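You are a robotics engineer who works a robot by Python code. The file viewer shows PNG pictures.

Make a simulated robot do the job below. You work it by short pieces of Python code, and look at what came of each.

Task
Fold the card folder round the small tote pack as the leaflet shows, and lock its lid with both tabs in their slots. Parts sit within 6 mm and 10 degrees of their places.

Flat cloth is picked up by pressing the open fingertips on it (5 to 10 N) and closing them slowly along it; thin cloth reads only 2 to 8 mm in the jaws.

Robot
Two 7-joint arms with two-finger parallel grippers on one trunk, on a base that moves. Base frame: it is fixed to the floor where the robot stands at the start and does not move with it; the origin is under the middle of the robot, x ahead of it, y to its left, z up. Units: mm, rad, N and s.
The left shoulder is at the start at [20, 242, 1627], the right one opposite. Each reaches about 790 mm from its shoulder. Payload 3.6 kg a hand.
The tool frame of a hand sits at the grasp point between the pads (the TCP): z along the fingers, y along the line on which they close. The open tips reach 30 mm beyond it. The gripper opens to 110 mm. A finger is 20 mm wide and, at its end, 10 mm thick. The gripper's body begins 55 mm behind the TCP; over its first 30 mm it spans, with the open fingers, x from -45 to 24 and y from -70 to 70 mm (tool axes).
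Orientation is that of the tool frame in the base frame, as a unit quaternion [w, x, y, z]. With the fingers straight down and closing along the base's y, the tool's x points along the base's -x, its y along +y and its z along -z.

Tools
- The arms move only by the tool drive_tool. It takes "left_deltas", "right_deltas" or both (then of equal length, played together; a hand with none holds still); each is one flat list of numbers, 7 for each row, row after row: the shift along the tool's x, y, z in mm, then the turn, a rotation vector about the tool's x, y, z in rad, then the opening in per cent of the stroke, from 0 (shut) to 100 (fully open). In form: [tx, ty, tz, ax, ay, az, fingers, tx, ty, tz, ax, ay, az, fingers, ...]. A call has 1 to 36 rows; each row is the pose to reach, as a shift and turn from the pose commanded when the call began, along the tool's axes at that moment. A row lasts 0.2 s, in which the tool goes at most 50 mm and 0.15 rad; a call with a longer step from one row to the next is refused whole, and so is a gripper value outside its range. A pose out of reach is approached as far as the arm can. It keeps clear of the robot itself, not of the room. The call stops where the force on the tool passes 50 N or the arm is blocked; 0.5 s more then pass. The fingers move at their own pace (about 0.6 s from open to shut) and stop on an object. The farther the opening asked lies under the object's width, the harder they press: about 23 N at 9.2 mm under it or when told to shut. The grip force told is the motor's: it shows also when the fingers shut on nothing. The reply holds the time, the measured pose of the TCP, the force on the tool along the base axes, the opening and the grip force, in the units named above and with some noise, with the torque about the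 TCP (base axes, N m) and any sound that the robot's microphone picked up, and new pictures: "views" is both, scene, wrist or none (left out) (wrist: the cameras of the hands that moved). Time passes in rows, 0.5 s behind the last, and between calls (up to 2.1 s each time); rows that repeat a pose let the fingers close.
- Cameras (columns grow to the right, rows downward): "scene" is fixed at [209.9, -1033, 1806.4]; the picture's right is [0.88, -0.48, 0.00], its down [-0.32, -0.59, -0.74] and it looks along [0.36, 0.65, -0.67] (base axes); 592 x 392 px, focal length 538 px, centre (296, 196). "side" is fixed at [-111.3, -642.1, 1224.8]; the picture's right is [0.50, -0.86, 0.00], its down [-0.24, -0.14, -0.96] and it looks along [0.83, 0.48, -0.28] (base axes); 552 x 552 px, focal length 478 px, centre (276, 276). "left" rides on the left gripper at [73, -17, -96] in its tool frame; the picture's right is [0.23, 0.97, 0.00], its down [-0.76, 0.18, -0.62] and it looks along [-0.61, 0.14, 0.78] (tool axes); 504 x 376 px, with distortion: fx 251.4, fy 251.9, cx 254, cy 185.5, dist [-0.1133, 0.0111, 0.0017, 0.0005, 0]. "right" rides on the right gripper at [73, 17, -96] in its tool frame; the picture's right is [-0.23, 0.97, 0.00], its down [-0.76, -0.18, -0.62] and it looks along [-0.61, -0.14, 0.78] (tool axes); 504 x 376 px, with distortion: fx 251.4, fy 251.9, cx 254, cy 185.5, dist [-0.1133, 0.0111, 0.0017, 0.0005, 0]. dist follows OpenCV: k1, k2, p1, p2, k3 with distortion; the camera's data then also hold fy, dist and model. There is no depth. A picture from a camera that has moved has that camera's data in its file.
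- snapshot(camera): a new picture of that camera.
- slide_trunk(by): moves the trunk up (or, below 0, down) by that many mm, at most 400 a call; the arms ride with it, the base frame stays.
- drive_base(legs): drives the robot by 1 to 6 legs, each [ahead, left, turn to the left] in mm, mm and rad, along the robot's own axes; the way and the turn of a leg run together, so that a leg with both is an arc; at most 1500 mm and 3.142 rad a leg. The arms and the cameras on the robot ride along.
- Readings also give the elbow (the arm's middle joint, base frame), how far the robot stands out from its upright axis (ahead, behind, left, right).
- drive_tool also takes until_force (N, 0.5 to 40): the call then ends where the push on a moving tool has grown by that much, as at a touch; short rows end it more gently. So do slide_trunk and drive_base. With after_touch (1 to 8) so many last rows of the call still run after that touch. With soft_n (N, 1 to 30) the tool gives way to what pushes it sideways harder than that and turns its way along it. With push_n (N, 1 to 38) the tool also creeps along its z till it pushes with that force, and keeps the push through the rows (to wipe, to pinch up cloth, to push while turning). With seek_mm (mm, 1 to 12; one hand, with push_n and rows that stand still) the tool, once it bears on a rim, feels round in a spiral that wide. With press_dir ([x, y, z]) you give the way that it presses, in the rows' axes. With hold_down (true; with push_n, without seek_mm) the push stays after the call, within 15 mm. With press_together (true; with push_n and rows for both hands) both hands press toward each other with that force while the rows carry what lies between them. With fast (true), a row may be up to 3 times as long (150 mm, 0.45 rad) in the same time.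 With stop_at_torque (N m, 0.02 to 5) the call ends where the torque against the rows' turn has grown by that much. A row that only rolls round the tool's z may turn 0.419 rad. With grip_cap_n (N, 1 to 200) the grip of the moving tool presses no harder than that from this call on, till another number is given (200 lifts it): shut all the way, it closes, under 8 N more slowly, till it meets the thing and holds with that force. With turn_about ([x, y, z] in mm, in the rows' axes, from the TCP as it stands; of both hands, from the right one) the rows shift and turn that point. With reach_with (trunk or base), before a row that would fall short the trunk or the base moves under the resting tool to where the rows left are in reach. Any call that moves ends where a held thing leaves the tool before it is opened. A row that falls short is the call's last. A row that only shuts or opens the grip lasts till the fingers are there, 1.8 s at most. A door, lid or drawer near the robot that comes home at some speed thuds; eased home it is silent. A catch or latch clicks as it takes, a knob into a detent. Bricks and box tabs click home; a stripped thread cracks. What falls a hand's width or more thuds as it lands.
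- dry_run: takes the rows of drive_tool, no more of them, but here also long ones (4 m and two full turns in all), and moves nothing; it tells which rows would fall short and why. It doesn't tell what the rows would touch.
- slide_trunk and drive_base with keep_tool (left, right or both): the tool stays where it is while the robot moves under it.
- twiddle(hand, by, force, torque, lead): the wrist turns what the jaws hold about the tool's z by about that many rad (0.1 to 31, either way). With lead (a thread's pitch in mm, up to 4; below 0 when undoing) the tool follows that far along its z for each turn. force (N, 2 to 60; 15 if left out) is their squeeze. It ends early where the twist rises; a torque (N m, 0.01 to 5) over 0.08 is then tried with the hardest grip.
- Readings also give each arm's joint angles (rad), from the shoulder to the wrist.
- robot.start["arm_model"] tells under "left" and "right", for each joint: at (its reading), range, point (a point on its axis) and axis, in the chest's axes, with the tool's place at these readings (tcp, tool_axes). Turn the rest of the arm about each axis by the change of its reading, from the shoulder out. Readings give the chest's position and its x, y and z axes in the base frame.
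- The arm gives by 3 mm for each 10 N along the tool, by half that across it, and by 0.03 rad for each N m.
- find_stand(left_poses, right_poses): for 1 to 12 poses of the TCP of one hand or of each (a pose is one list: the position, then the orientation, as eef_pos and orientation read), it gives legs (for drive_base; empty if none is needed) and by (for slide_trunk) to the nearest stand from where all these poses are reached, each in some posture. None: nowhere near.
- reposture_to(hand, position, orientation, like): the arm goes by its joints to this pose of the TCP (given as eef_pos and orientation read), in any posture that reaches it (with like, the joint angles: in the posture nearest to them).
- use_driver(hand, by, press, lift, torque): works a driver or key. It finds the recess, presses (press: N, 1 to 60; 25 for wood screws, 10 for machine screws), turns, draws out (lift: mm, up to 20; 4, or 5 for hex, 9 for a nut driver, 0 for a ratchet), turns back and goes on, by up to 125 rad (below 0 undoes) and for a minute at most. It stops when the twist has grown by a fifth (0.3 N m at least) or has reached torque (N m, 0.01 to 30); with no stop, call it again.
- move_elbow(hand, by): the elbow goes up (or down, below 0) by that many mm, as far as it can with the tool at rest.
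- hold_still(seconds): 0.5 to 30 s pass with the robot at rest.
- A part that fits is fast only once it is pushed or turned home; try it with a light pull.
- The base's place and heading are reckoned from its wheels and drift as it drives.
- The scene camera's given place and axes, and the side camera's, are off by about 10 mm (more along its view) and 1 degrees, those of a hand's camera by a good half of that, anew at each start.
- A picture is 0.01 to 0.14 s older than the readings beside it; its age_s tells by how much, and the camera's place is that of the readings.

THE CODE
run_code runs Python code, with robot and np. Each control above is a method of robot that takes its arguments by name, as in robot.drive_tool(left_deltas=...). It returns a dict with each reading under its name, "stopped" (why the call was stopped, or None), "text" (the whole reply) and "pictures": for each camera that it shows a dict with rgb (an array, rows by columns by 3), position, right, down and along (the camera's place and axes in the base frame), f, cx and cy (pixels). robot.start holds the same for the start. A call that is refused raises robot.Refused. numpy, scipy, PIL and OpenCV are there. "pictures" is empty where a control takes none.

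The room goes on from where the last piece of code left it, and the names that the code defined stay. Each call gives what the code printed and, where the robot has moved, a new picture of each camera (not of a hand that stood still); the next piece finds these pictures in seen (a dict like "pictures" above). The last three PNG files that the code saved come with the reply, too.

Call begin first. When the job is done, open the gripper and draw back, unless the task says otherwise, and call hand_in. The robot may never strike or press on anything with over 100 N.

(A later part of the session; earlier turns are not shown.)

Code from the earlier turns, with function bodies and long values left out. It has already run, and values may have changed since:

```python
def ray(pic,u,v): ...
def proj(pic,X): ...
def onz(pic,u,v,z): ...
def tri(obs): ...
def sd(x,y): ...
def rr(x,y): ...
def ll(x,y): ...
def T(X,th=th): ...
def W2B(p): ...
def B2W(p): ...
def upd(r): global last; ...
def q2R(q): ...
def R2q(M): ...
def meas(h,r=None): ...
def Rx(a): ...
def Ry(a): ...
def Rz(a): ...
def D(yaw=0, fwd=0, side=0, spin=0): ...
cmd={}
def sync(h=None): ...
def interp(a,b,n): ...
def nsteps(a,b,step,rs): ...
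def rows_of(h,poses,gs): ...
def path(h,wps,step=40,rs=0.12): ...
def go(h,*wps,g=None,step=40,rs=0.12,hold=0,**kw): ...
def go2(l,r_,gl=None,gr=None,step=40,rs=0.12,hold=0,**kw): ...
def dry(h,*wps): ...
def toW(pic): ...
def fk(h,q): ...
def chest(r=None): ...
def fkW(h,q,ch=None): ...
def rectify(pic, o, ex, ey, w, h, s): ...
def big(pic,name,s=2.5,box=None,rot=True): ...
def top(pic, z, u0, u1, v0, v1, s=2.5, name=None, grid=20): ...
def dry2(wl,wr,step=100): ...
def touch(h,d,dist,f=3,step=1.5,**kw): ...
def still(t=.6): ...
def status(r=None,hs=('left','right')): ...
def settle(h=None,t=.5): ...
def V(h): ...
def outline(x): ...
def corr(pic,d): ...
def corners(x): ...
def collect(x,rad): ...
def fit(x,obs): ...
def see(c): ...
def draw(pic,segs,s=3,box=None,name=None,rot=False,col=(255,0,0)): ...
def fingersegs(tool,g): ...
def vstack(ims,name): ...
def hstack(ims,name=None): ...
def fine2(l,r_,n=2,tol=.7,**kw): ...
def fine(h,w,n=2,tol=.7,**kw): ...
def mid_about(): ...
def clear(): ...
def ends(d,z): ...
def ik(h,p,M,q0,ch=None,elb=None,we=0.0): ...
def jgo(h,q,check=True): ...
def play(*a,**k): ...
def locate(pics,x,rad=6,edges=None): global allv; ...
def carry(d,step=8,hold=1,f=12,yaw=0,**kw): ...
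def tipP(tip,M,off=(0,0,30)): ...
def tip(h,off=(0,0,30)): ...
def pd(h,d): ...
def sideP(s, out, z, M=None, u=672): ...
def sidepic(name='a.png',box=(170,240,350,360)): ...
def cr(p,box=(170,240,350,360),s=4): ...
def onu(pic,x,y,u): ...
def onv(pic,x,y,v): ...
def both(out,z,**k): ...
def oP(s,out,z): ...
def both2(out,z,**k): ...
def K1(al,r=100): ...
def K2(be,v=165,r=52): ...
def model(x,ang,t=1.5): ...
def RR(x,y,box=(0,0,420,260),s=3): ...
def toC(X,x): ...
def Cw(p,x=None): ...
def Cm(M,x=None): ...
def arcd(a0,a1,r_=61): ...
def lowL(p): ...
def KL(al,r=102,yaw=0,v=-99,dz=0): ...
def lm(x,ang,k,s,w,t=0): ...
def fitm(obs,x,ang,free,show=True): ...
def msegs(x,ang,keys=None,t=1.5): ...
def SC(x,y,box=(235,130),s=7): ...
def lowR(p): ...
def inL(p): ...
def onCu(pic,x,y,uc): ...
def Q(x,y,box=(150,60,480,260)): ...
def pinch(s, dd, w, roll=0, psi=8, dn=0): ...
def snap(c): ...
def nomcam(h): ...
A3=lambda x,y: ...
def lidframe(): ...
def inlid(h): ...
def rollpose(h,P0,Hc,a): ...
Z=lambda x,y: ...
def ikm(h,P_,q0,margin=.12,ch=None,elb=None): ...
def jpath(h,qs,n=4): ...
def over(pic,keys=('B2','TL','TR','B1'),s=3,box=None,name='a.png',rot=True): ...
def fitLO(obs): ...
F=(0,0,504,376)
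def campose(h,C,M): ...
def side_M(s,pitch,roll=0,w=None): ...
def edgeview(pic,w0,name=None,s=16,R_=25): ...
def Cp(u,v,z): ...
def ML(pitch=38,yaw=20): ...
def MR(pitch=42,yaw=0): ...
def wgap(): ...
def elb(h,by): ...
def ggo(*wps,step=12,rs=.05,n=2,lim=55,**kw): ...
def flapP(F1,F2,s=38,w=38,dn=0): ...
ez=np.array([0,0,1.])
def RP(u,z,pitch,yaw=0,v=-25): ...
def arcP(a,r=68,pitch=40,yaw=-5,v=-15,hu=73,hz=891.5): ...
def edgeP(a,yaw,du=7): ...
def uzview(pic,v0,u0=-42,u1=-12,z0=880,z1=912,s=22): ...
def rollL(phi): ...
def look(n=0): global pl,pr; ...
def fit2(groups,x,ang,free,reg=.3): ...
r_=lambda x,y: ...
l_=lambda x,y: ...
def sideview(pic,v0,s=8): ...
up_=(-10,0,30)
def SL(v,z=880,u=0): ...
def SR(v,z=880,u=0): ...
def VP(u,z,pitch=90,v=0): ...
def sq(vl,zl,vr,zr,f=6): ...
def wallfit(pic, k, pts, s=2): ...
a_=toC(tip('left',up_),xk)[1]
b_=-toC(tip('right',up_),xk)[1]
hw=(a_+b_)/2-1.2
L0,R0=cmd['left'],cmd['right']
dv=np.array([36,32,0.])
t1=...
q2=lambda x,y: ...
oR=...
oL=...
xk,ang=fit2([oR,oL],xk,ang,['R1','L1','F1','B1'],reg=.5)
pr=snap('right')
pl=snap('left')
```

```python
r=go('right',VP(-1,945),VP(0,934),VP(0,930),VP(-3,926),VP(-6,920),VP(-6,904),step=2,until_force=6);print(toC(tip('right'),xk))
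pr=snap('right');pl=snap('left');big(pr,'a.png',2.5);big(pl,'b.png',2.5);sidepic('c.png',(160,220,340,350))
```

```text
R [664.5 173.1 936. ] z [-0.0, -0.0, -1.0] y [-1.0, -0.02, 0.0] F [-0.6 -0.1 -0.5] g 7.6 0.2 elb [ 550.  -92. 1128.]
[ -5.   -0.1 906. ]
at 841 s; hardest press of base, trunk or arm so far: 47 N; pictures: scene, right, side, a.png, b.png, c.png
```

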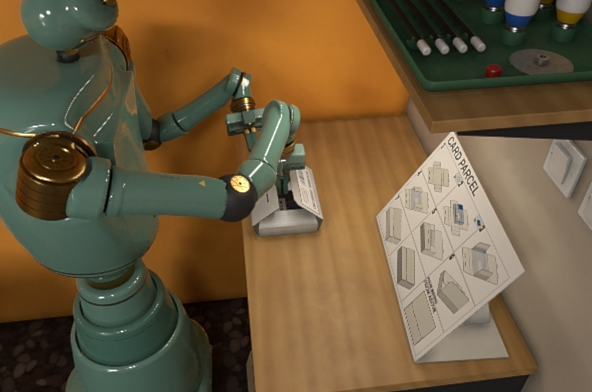

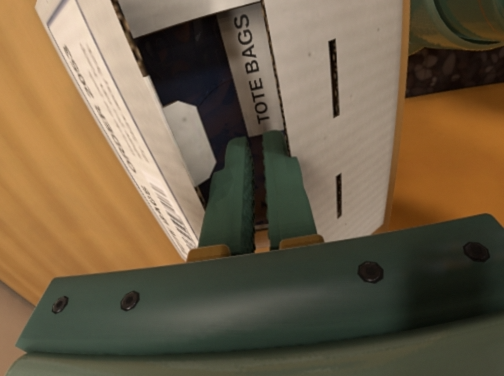

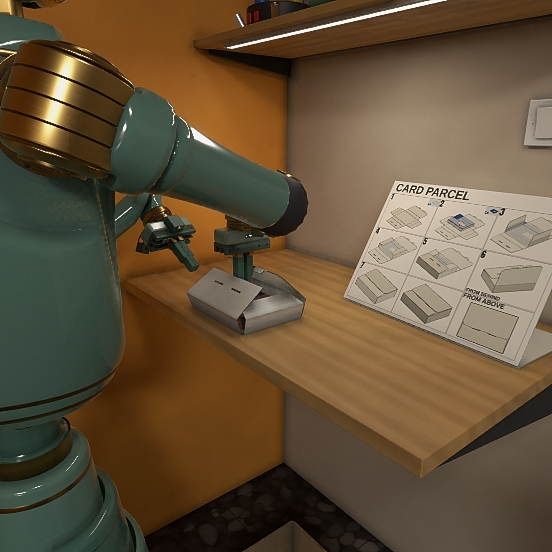

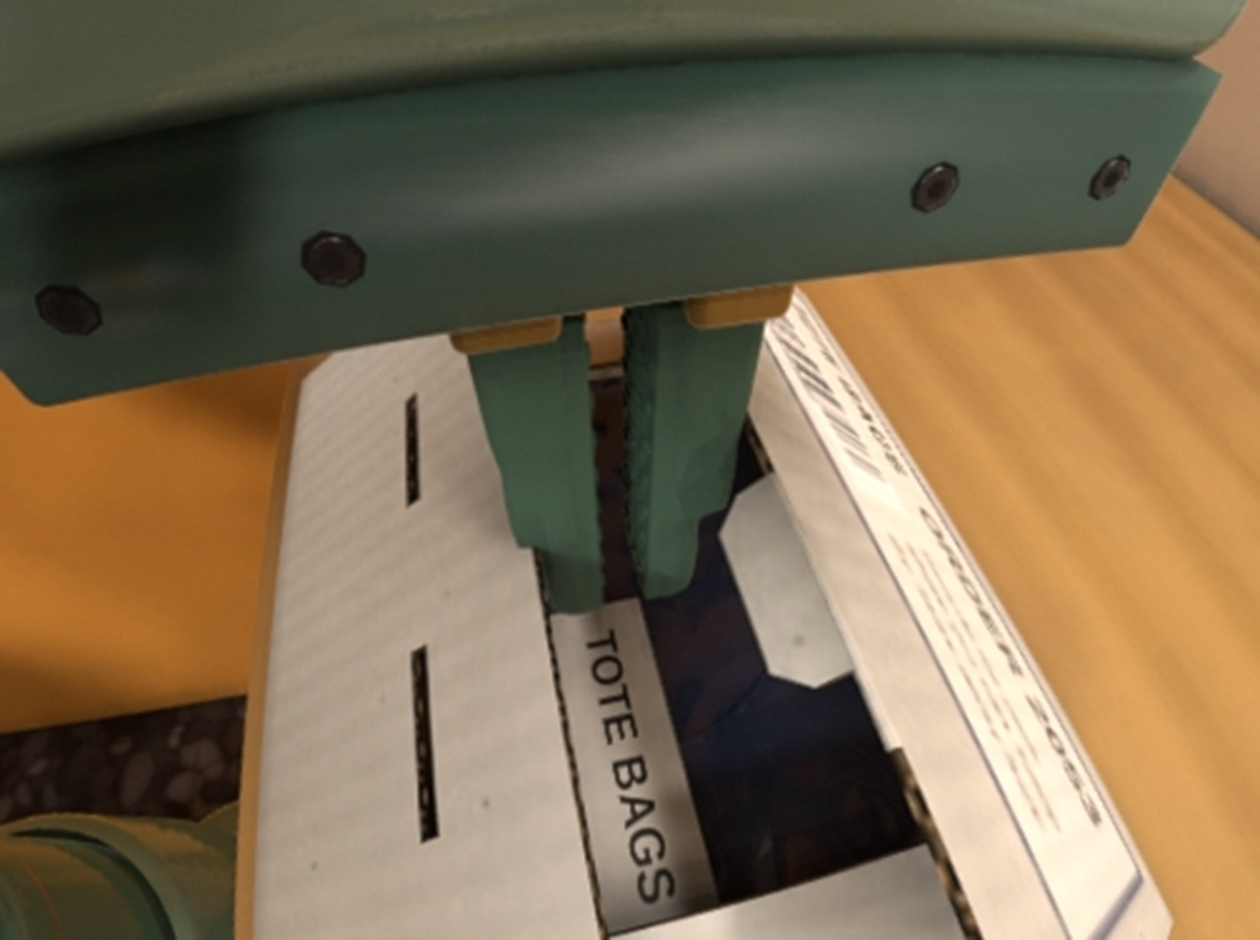

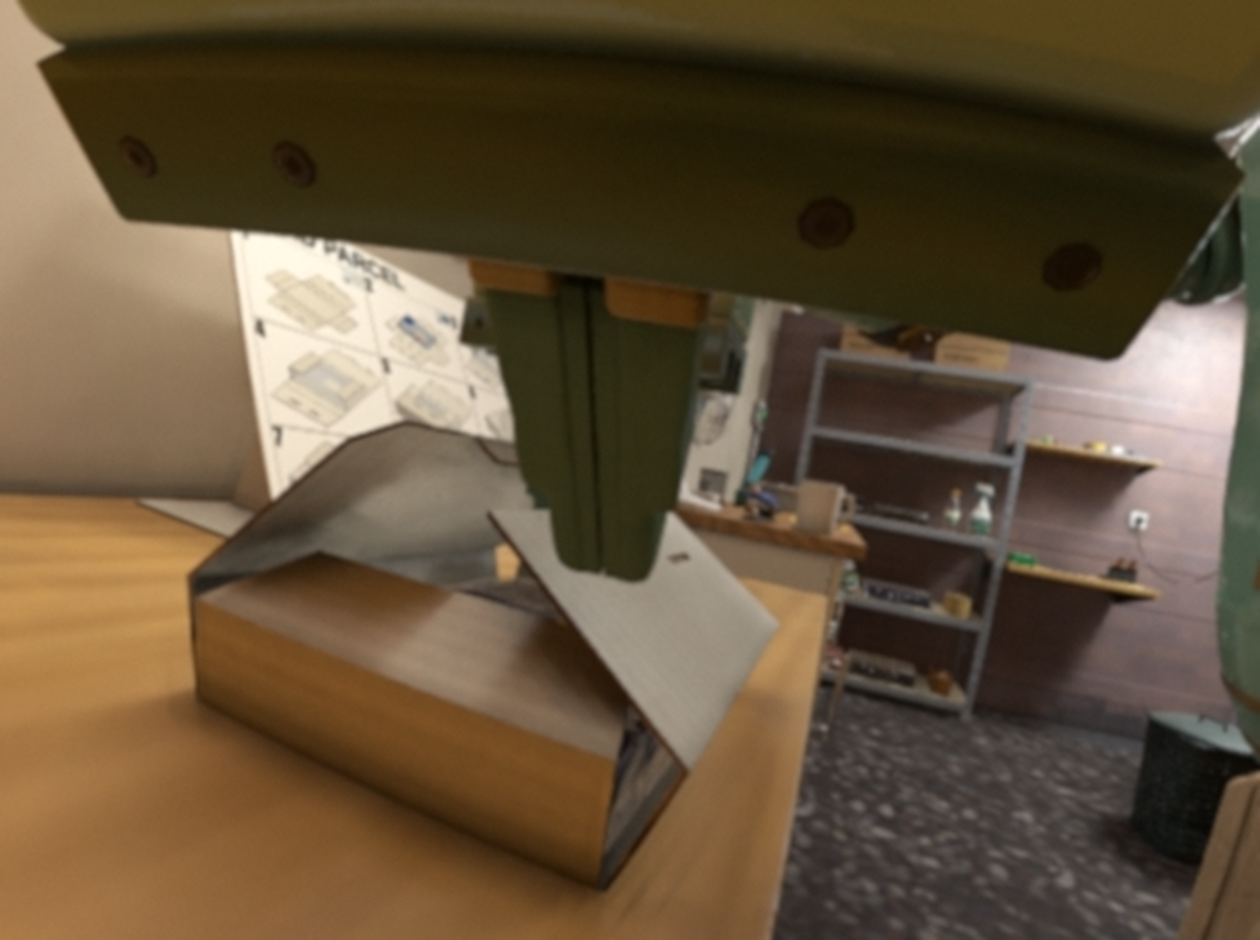

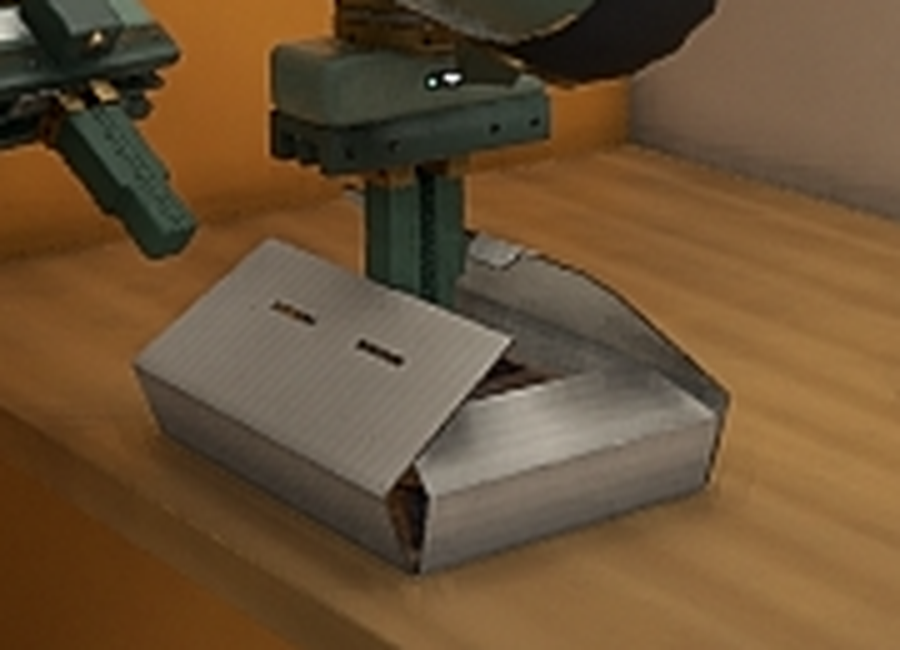

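```python
go('right',VP(-5,940),step=4,until_force=4)
go('right',VP(5.5,940),step=1.5,hold=2)
pr0=snap('right')
go('right',VP(5,926),VP(3,922),step=1,hold=2,until_force=6);print(toC(tip('right'),xk))
pr=snap('right');bv=(170,60,340,240);hstack([cr(pr0,bv,4).rotate(180),cr(pr,bv,4).rotate(180)]).save('a.png');sidepic('c.png',(160,220,340,350))
```

```text
R [664.4 174.1 971.5] z [-0.0, -0.0, -1.0] y [-1.0, -0.02, 0.0] F [-0.1  0.2  0.4] g 7.6 0.0 elb [ 560.  -93. 1149.]
R [675.2 175.3 973.4] z [-0.0, -0.0, -1.0] y [-1.0, -0.02, 0.0] F [ 0.  -0.3  0.4] g 7.6 0.0 elb [ 557.  -88. 1151.]
R [673.2 174.3 954.1] z [-0.0, -0.0, -1.0] y [-1.0, -0.03, 0.0] F [-0.9  1.   1.4] g 7.5 0.1 elb [ 555.  -89. 1139.]
[  3.7   1.  924.1]
at 851 s; hardest press of base, trunk or arm so far: 47 N; pictures: scene, right, side, a.png, c.png
```

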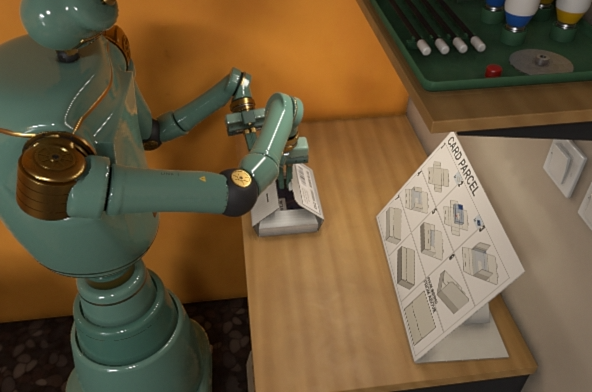

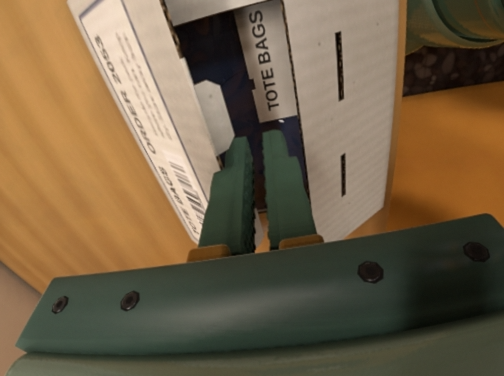

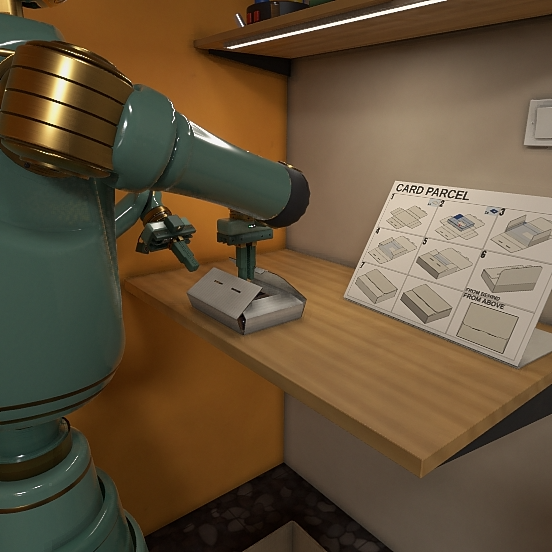

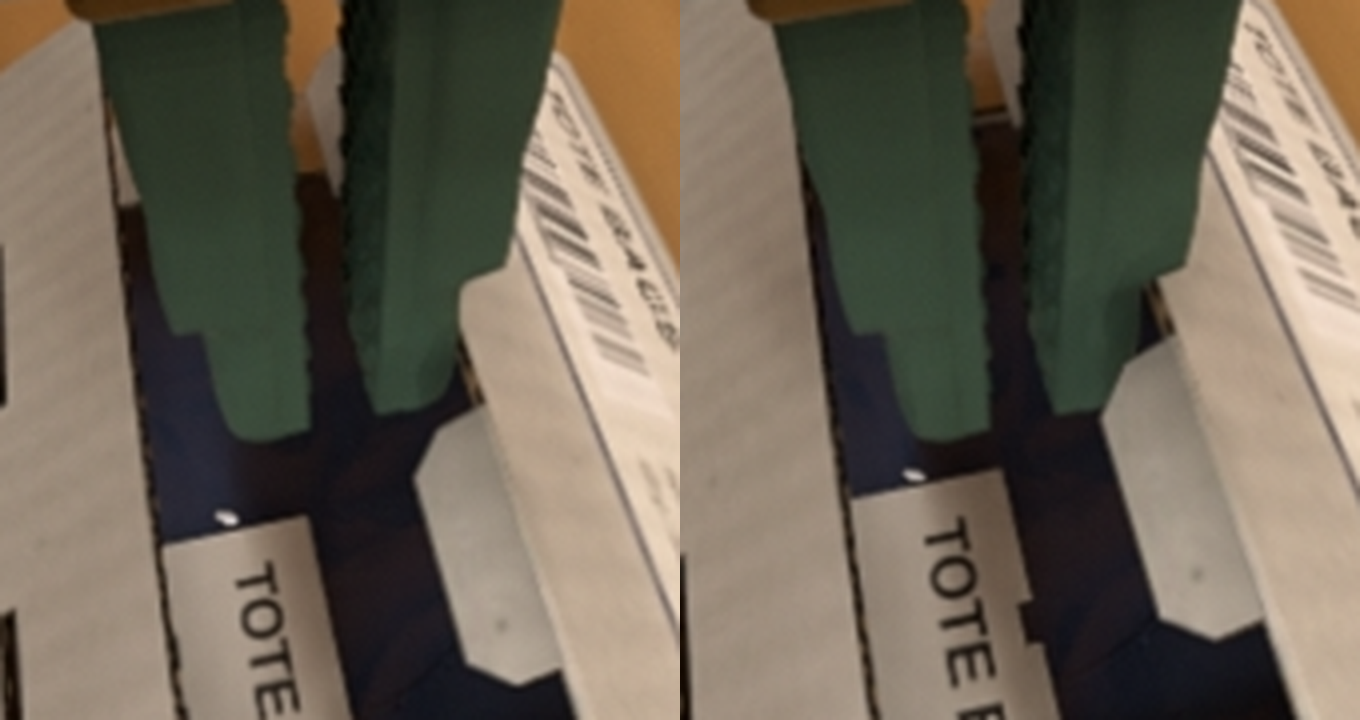

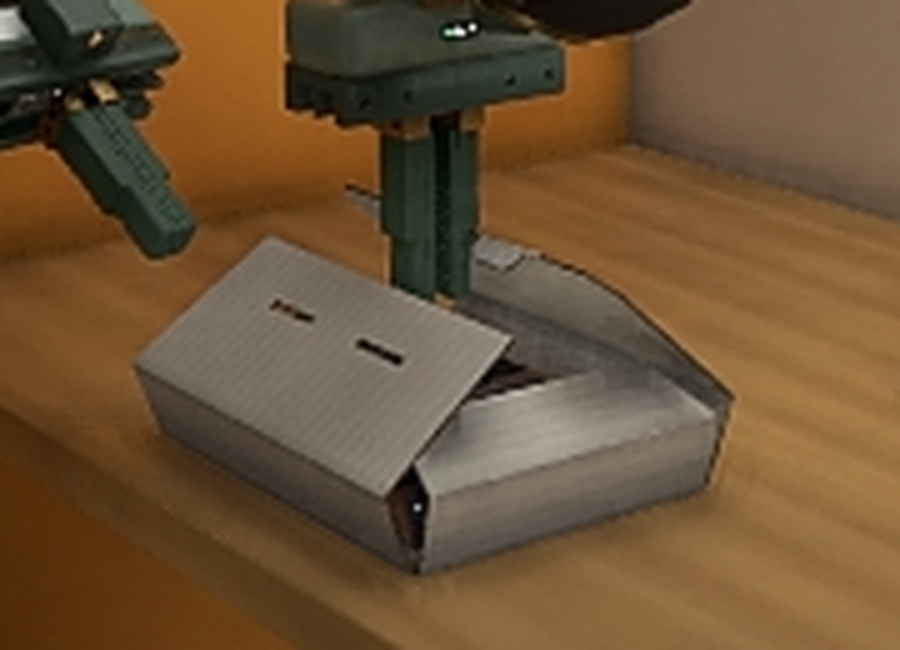

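```python
go('right',VP(-1,915),VP(-5.5,908),VP(-6,900),step=1.2,hold=2,until_force=8);print(toC(tip('right'),xk))
pr=snap('right');big(pr,'a.png',4,bv);sidepic('c.png',(160,220,340,350));pl=snap('left');big(pl,'b.png',2)
```

```text
R [663.4 174.3 932.1] z [0.0, -0.0, -1.0] y [-1.0, -0.02, -0.0] F [-0.4 -0.8  3.2] g 6.2 0.0 elb [ 550.  -93. 1124.]
[ -6.    1.1 902.1]
at 855 s; hardest press of base, trunk or arm so far: 47 N; pictures: scene, right, side, a.png, c.png, b.png
```

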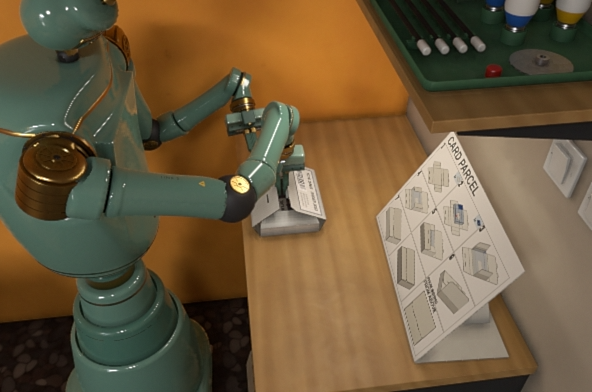

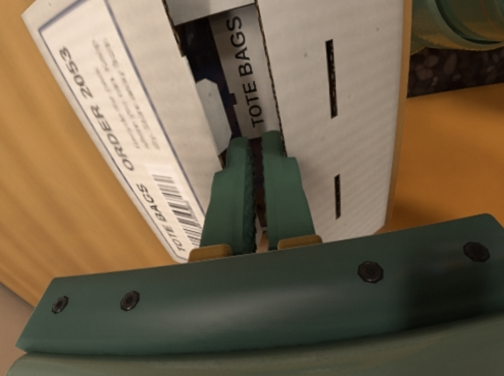

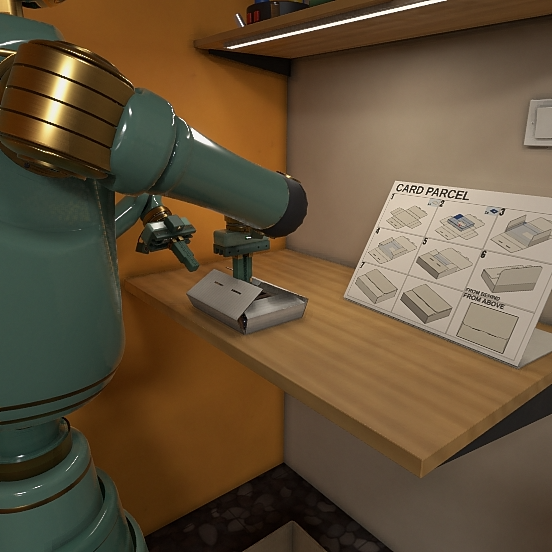

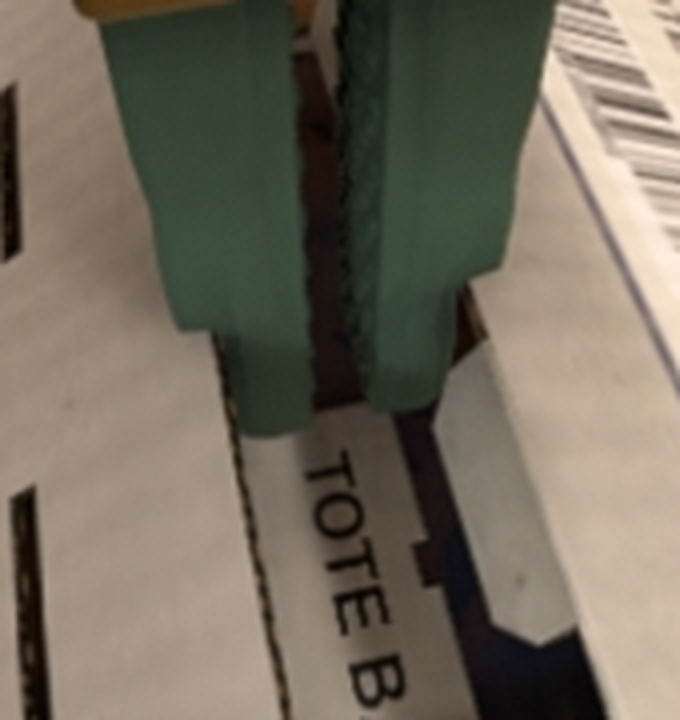

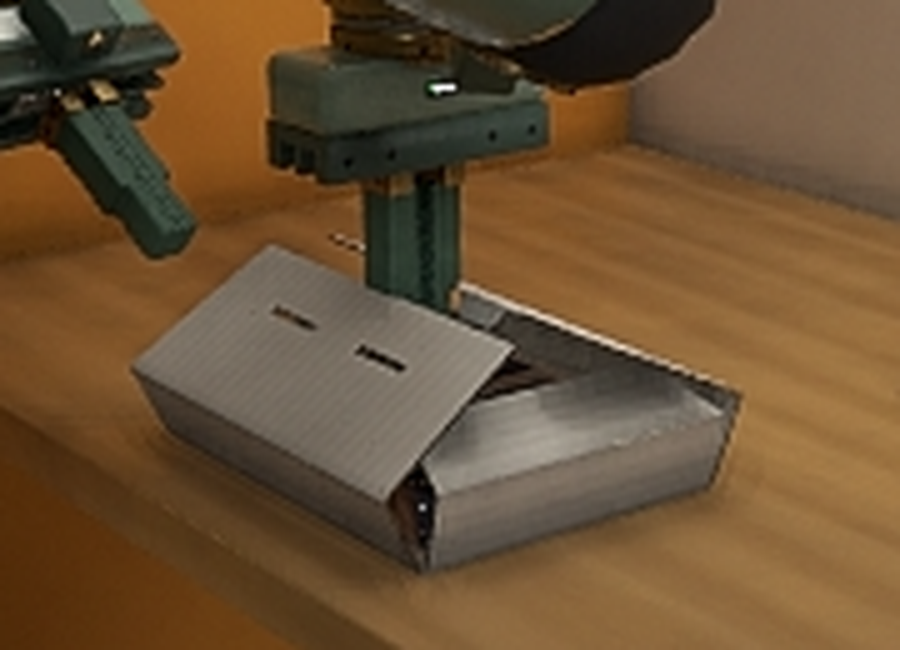

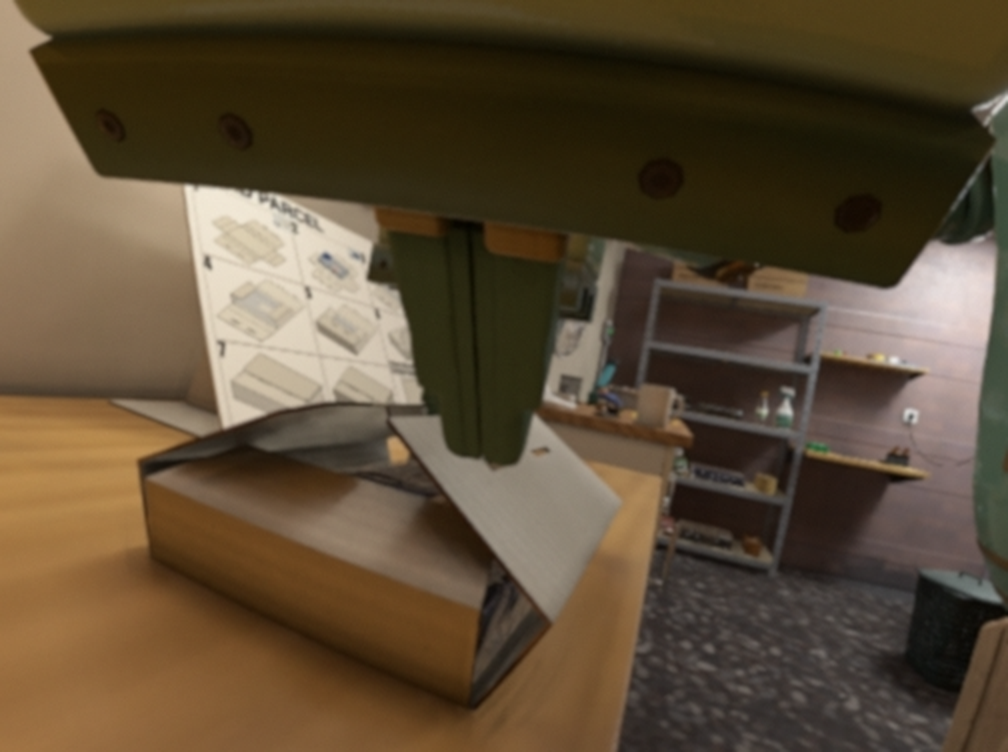

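```python
go('right',VP(-4.5,890),VP(-4,881.5),step=1,hold=3,until_force=12);print(toC(tip('right'),xk))
pr=snap('right');big(pr,'a.png',4,bv);sidepic('c.png',(160,220,340,350));pl=snap('left');big(pl,'b.png',2.5)
```

```text
R [664.7 173.3 915.7] z [0.0, -0.0, -1.0] y [-1.0, -0.02, -0.0] F [ 0.  -0.5  4. ] g 6.3 0.0 elb [ 547.  -89. 1115.]
[ -4.7   0.1 885.7]
at 860 s; hardest press of base, trunk or arm so far: 47 N; pictures: scene, right, side, a.png, c.png, b.png
```

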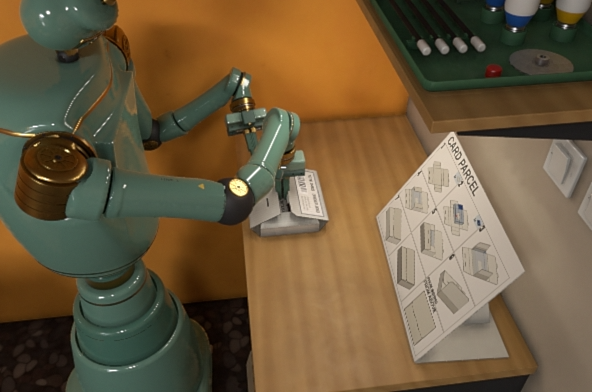

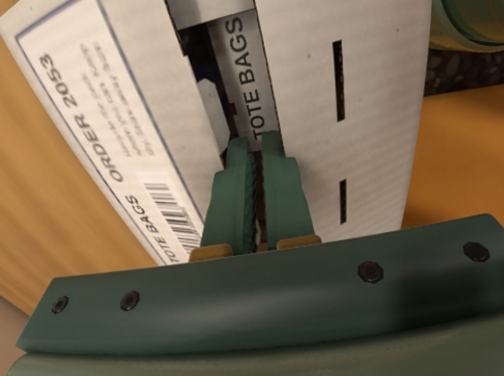

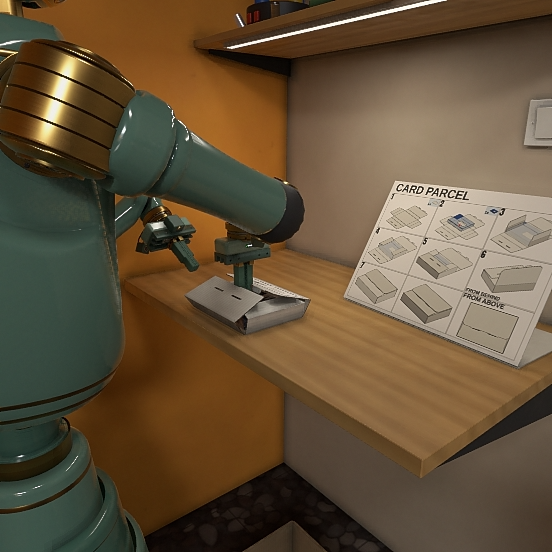

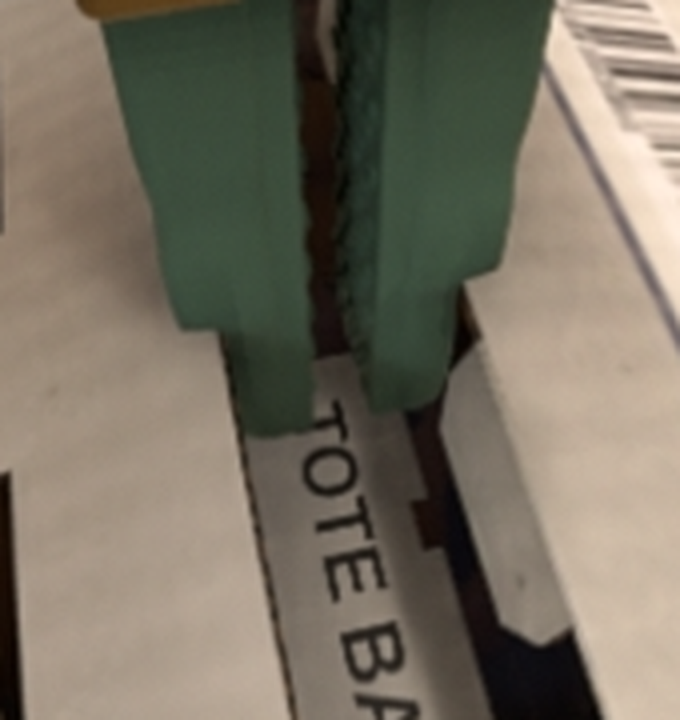

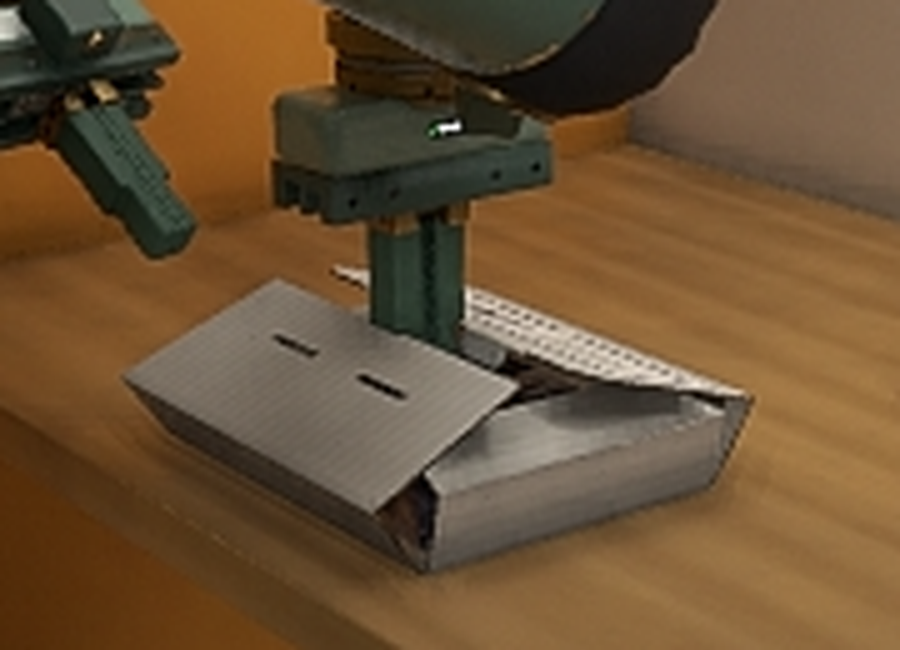

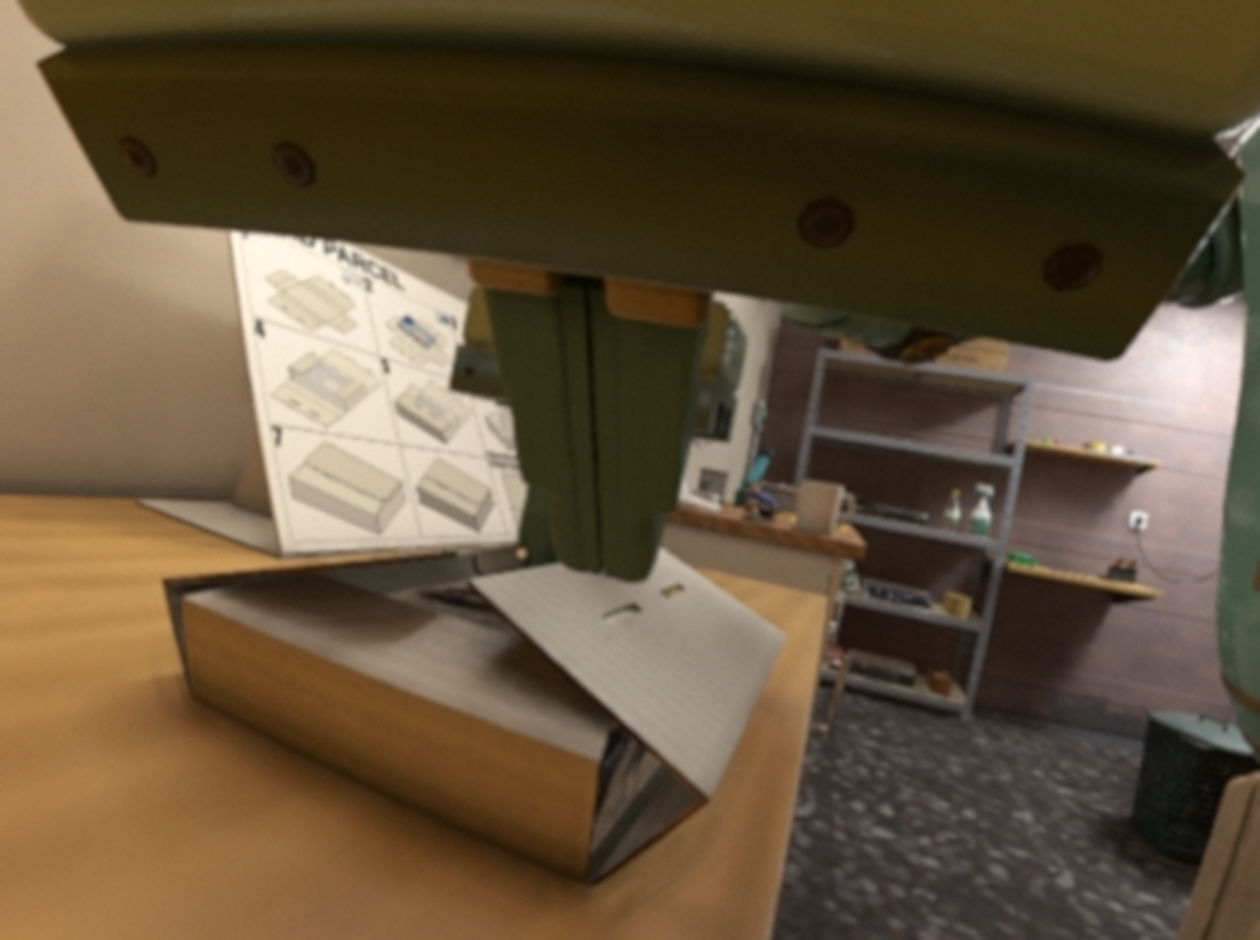

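```python
q5=lambda x,y:RR(x,y,F,2.5)
oL=[(pl,*q5(710,798),'F2',0,99,.75),(pl,*q5(784,633),'F2',0,-99,.75),(pl,*q5(472,580),'F2',81.5,91.7,.75),(pl,*q5(592,884),'F1',0,99,.75),(pl,*q5(189,693),'B1',0,99,.75),(pl,*q5(163,579),'B2',0,99,.75),(pl,*q5(600,762),'L1',35.6,-72.5,.75),(pl,*q5(183,596),'L1',35.6,72.5,.75),(pl,*q5(622,611),'F2',52.5,33.5,.75)]
ang.update(B1=52,B2=110,F1=50,F2=110)
xk,ang=fit2([oL],xk,ang,['F1','F2','B1','L1'],reg=.6)
from scipy.optimize import brentq
zl=tip('right',(0,0,5))[2];ul=toC(tip('right',(0,-14.5,5)),xk)[0];print(zl,ul)
e=np.degrees(np.arcsin((zl-.8-851.5-40*np.sin(np.radians(ang['B1'])))/96));print('lid elev',e,'B2',180-e-ang['B1']);ang['B2']=180-e-ang['B1']
over(pl,None,2.5)
```

```text
[674.2 173.2   1.7] {'F1': (53.1, 0.6), 'F2': (103.6, 0.6), 'B1': (57.4, 1.8), 'L1': (78.9, 0.9)} [[-0.  -0.   0.5 -0.3 -0.4  0. ]] res [ 0.3  0.4  0.2 -0.   0.1  0.1 -0.3 -0.1  0.2 -0.2  0.3  0.6  0.4  0.1 -0.3 -0.5 -0.8 -0.6]
910.7000200045011 5.060959968620829
lid elev 14.916435866055323 B2 107.7086413799191
at 860 s; hardest press of base, trunk or arm so far: 47 N; pictures: a.png
```

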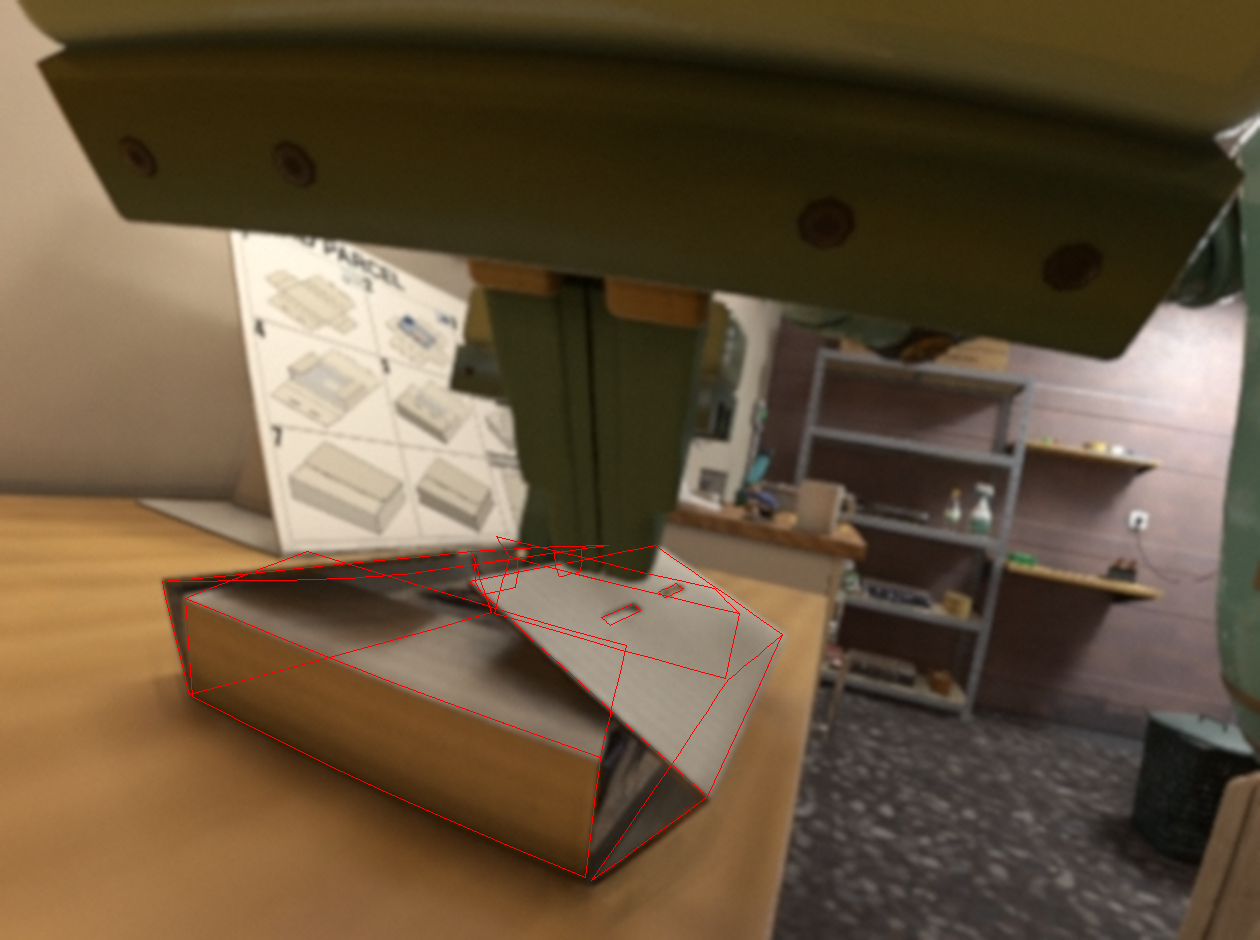

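```python
p,M=cmd['right'];go('right',(p-ez*3.5,M),step=.6,hold=2,until_force=8);print(toC(tip('right'),xk))
play(Rr=[cmd['right']]*8,gr=[9,9,12,12,13,13,13,13]);upd(robot.hold_still(seconds=2));status(hs=['right'])
pl=snap('left');over(pl,None,2.5);big(pl,'b.png',4,(170,0,460,180));pr=snap('right');big(pr,'c.png',4,bv)
```

```text
R [665.7 172.8 911.1] z [-0.0, 0.0, -1.0] y [-1.0, -0.03, 0.0] F [-0.5  2.1  4.4] g 6.0 0.1 elb [ 548.  -88. 1115.]
[ -8.5  -0.1 881.1]
R [665.6 173.5 912.3] z [-0.0, 0.0, -1.0] y [-1.0, -0.03, 0.0] F [-1.7 -0.4  3.3] g 13.3 0.0 elb [ 545.  -91. 1113.]
R [665.8 173.4 912.3] z [-0.0, 0.0, -1.0] y [-1.0, -0.03, 0.0] F [-0.4  0.2  3.2] g 13.3 0.0 elb [ 545.  -91. 1113.]
at 866 s; hardest press of base, trunk or arm so far: 47 N; pictures: scene, right, side, a.png, b.png, c.png
```

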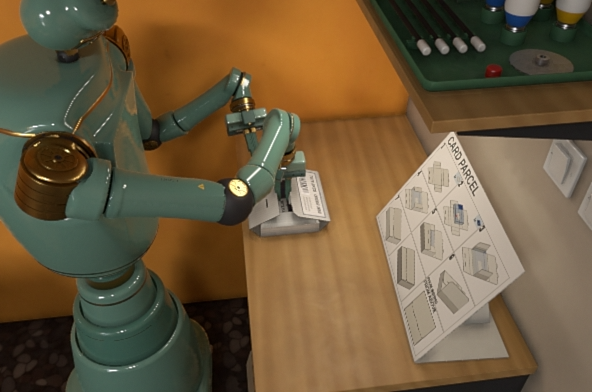

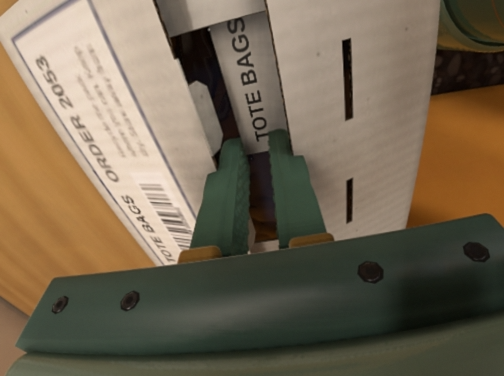

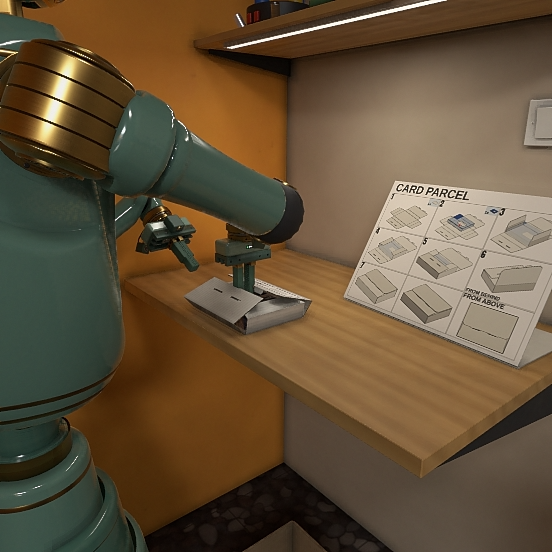

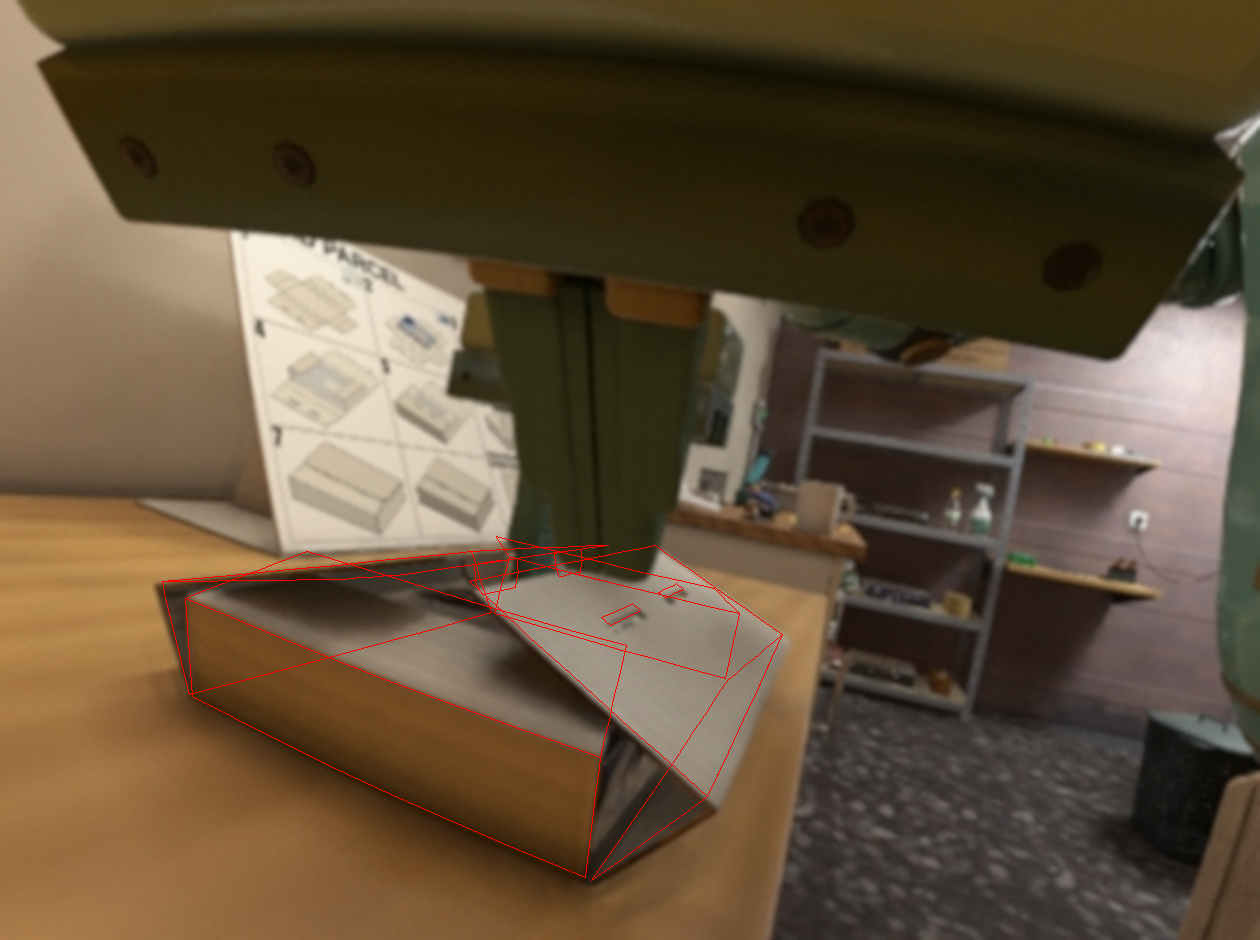

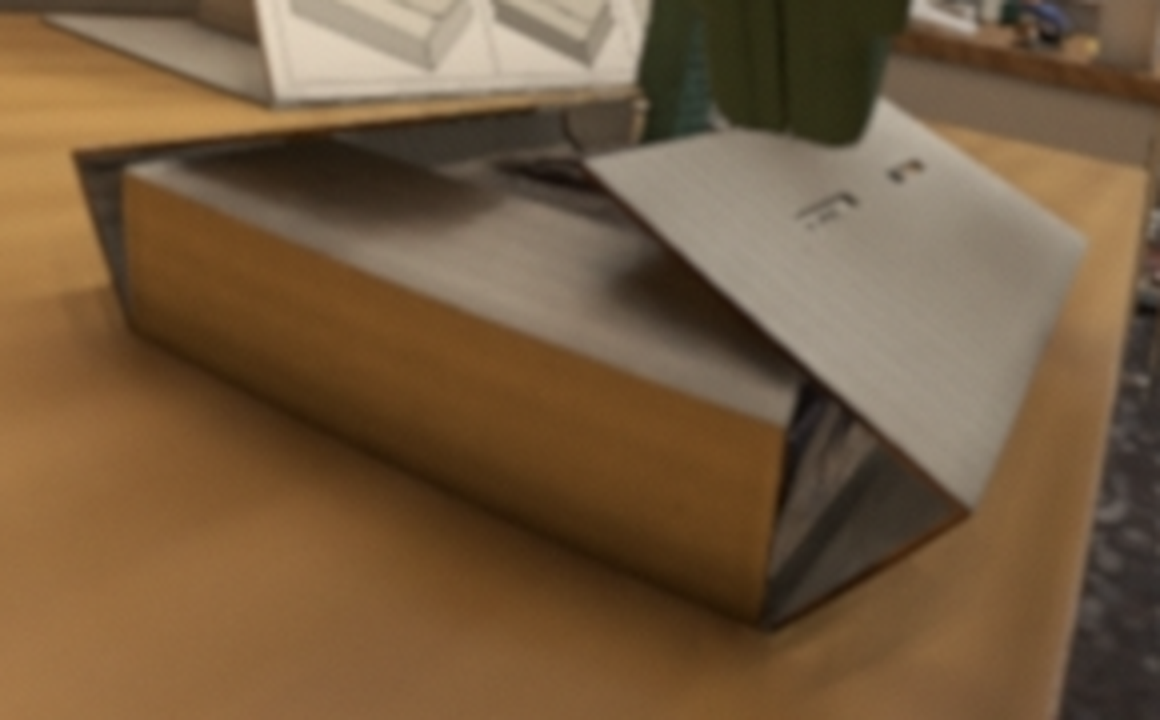

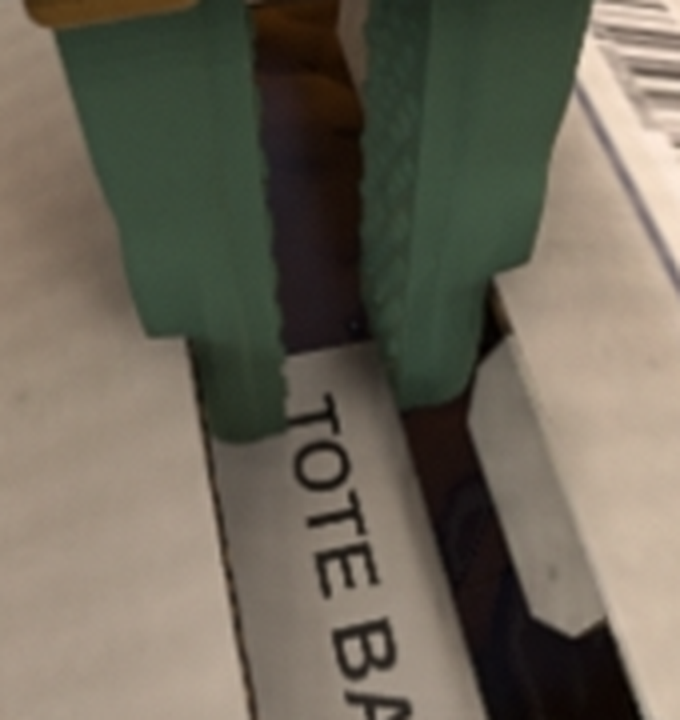

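```python
p,M=cmd['right'];go('right',(p+ez*10,M),g=6,step=1.5)
p,M=cmd['right'];go('right',(p+ez*30,M),g=0,step=2)
p,M=cmd['right'];go('right',(p+ez*35,M),step=6)
pl=snap('left');pr=snap('right');big(pl,'b.png',4,(170,0,460,200));big(pr,'a.png',2.5);sidepic('c.png',(160,220,340,350))
```

```text
R [665.5 174.2 920.9] z [0.0, -0.0, -1.0] y [-1.0, -0.03, -0.0] F [0.3 0.2 1.7] g 5.8 0.0 elb [ 548.  -89. 1118.]
R [664.8 172.8 951.3] z [0.0, -0.0, -1.0] y [-1.0, -0.03, -0.0] F [-1.1  0.7  0. ] g 0.0 5.9 elb [ 552.  -95. 1134.]
R [665.4 175.3 984.3] z [0.0, -0.0, -1.0] y [-1.0, -0.03, -0.0] F [-0.  -0.2 -0.1] g 0.0 5.8 elb [ 565.  -96. 1154.]
at 873 s; hardest press of base, trunk or arm so far: 47 N; pictures: scene, right, side, b.png, a.png, c.png
```

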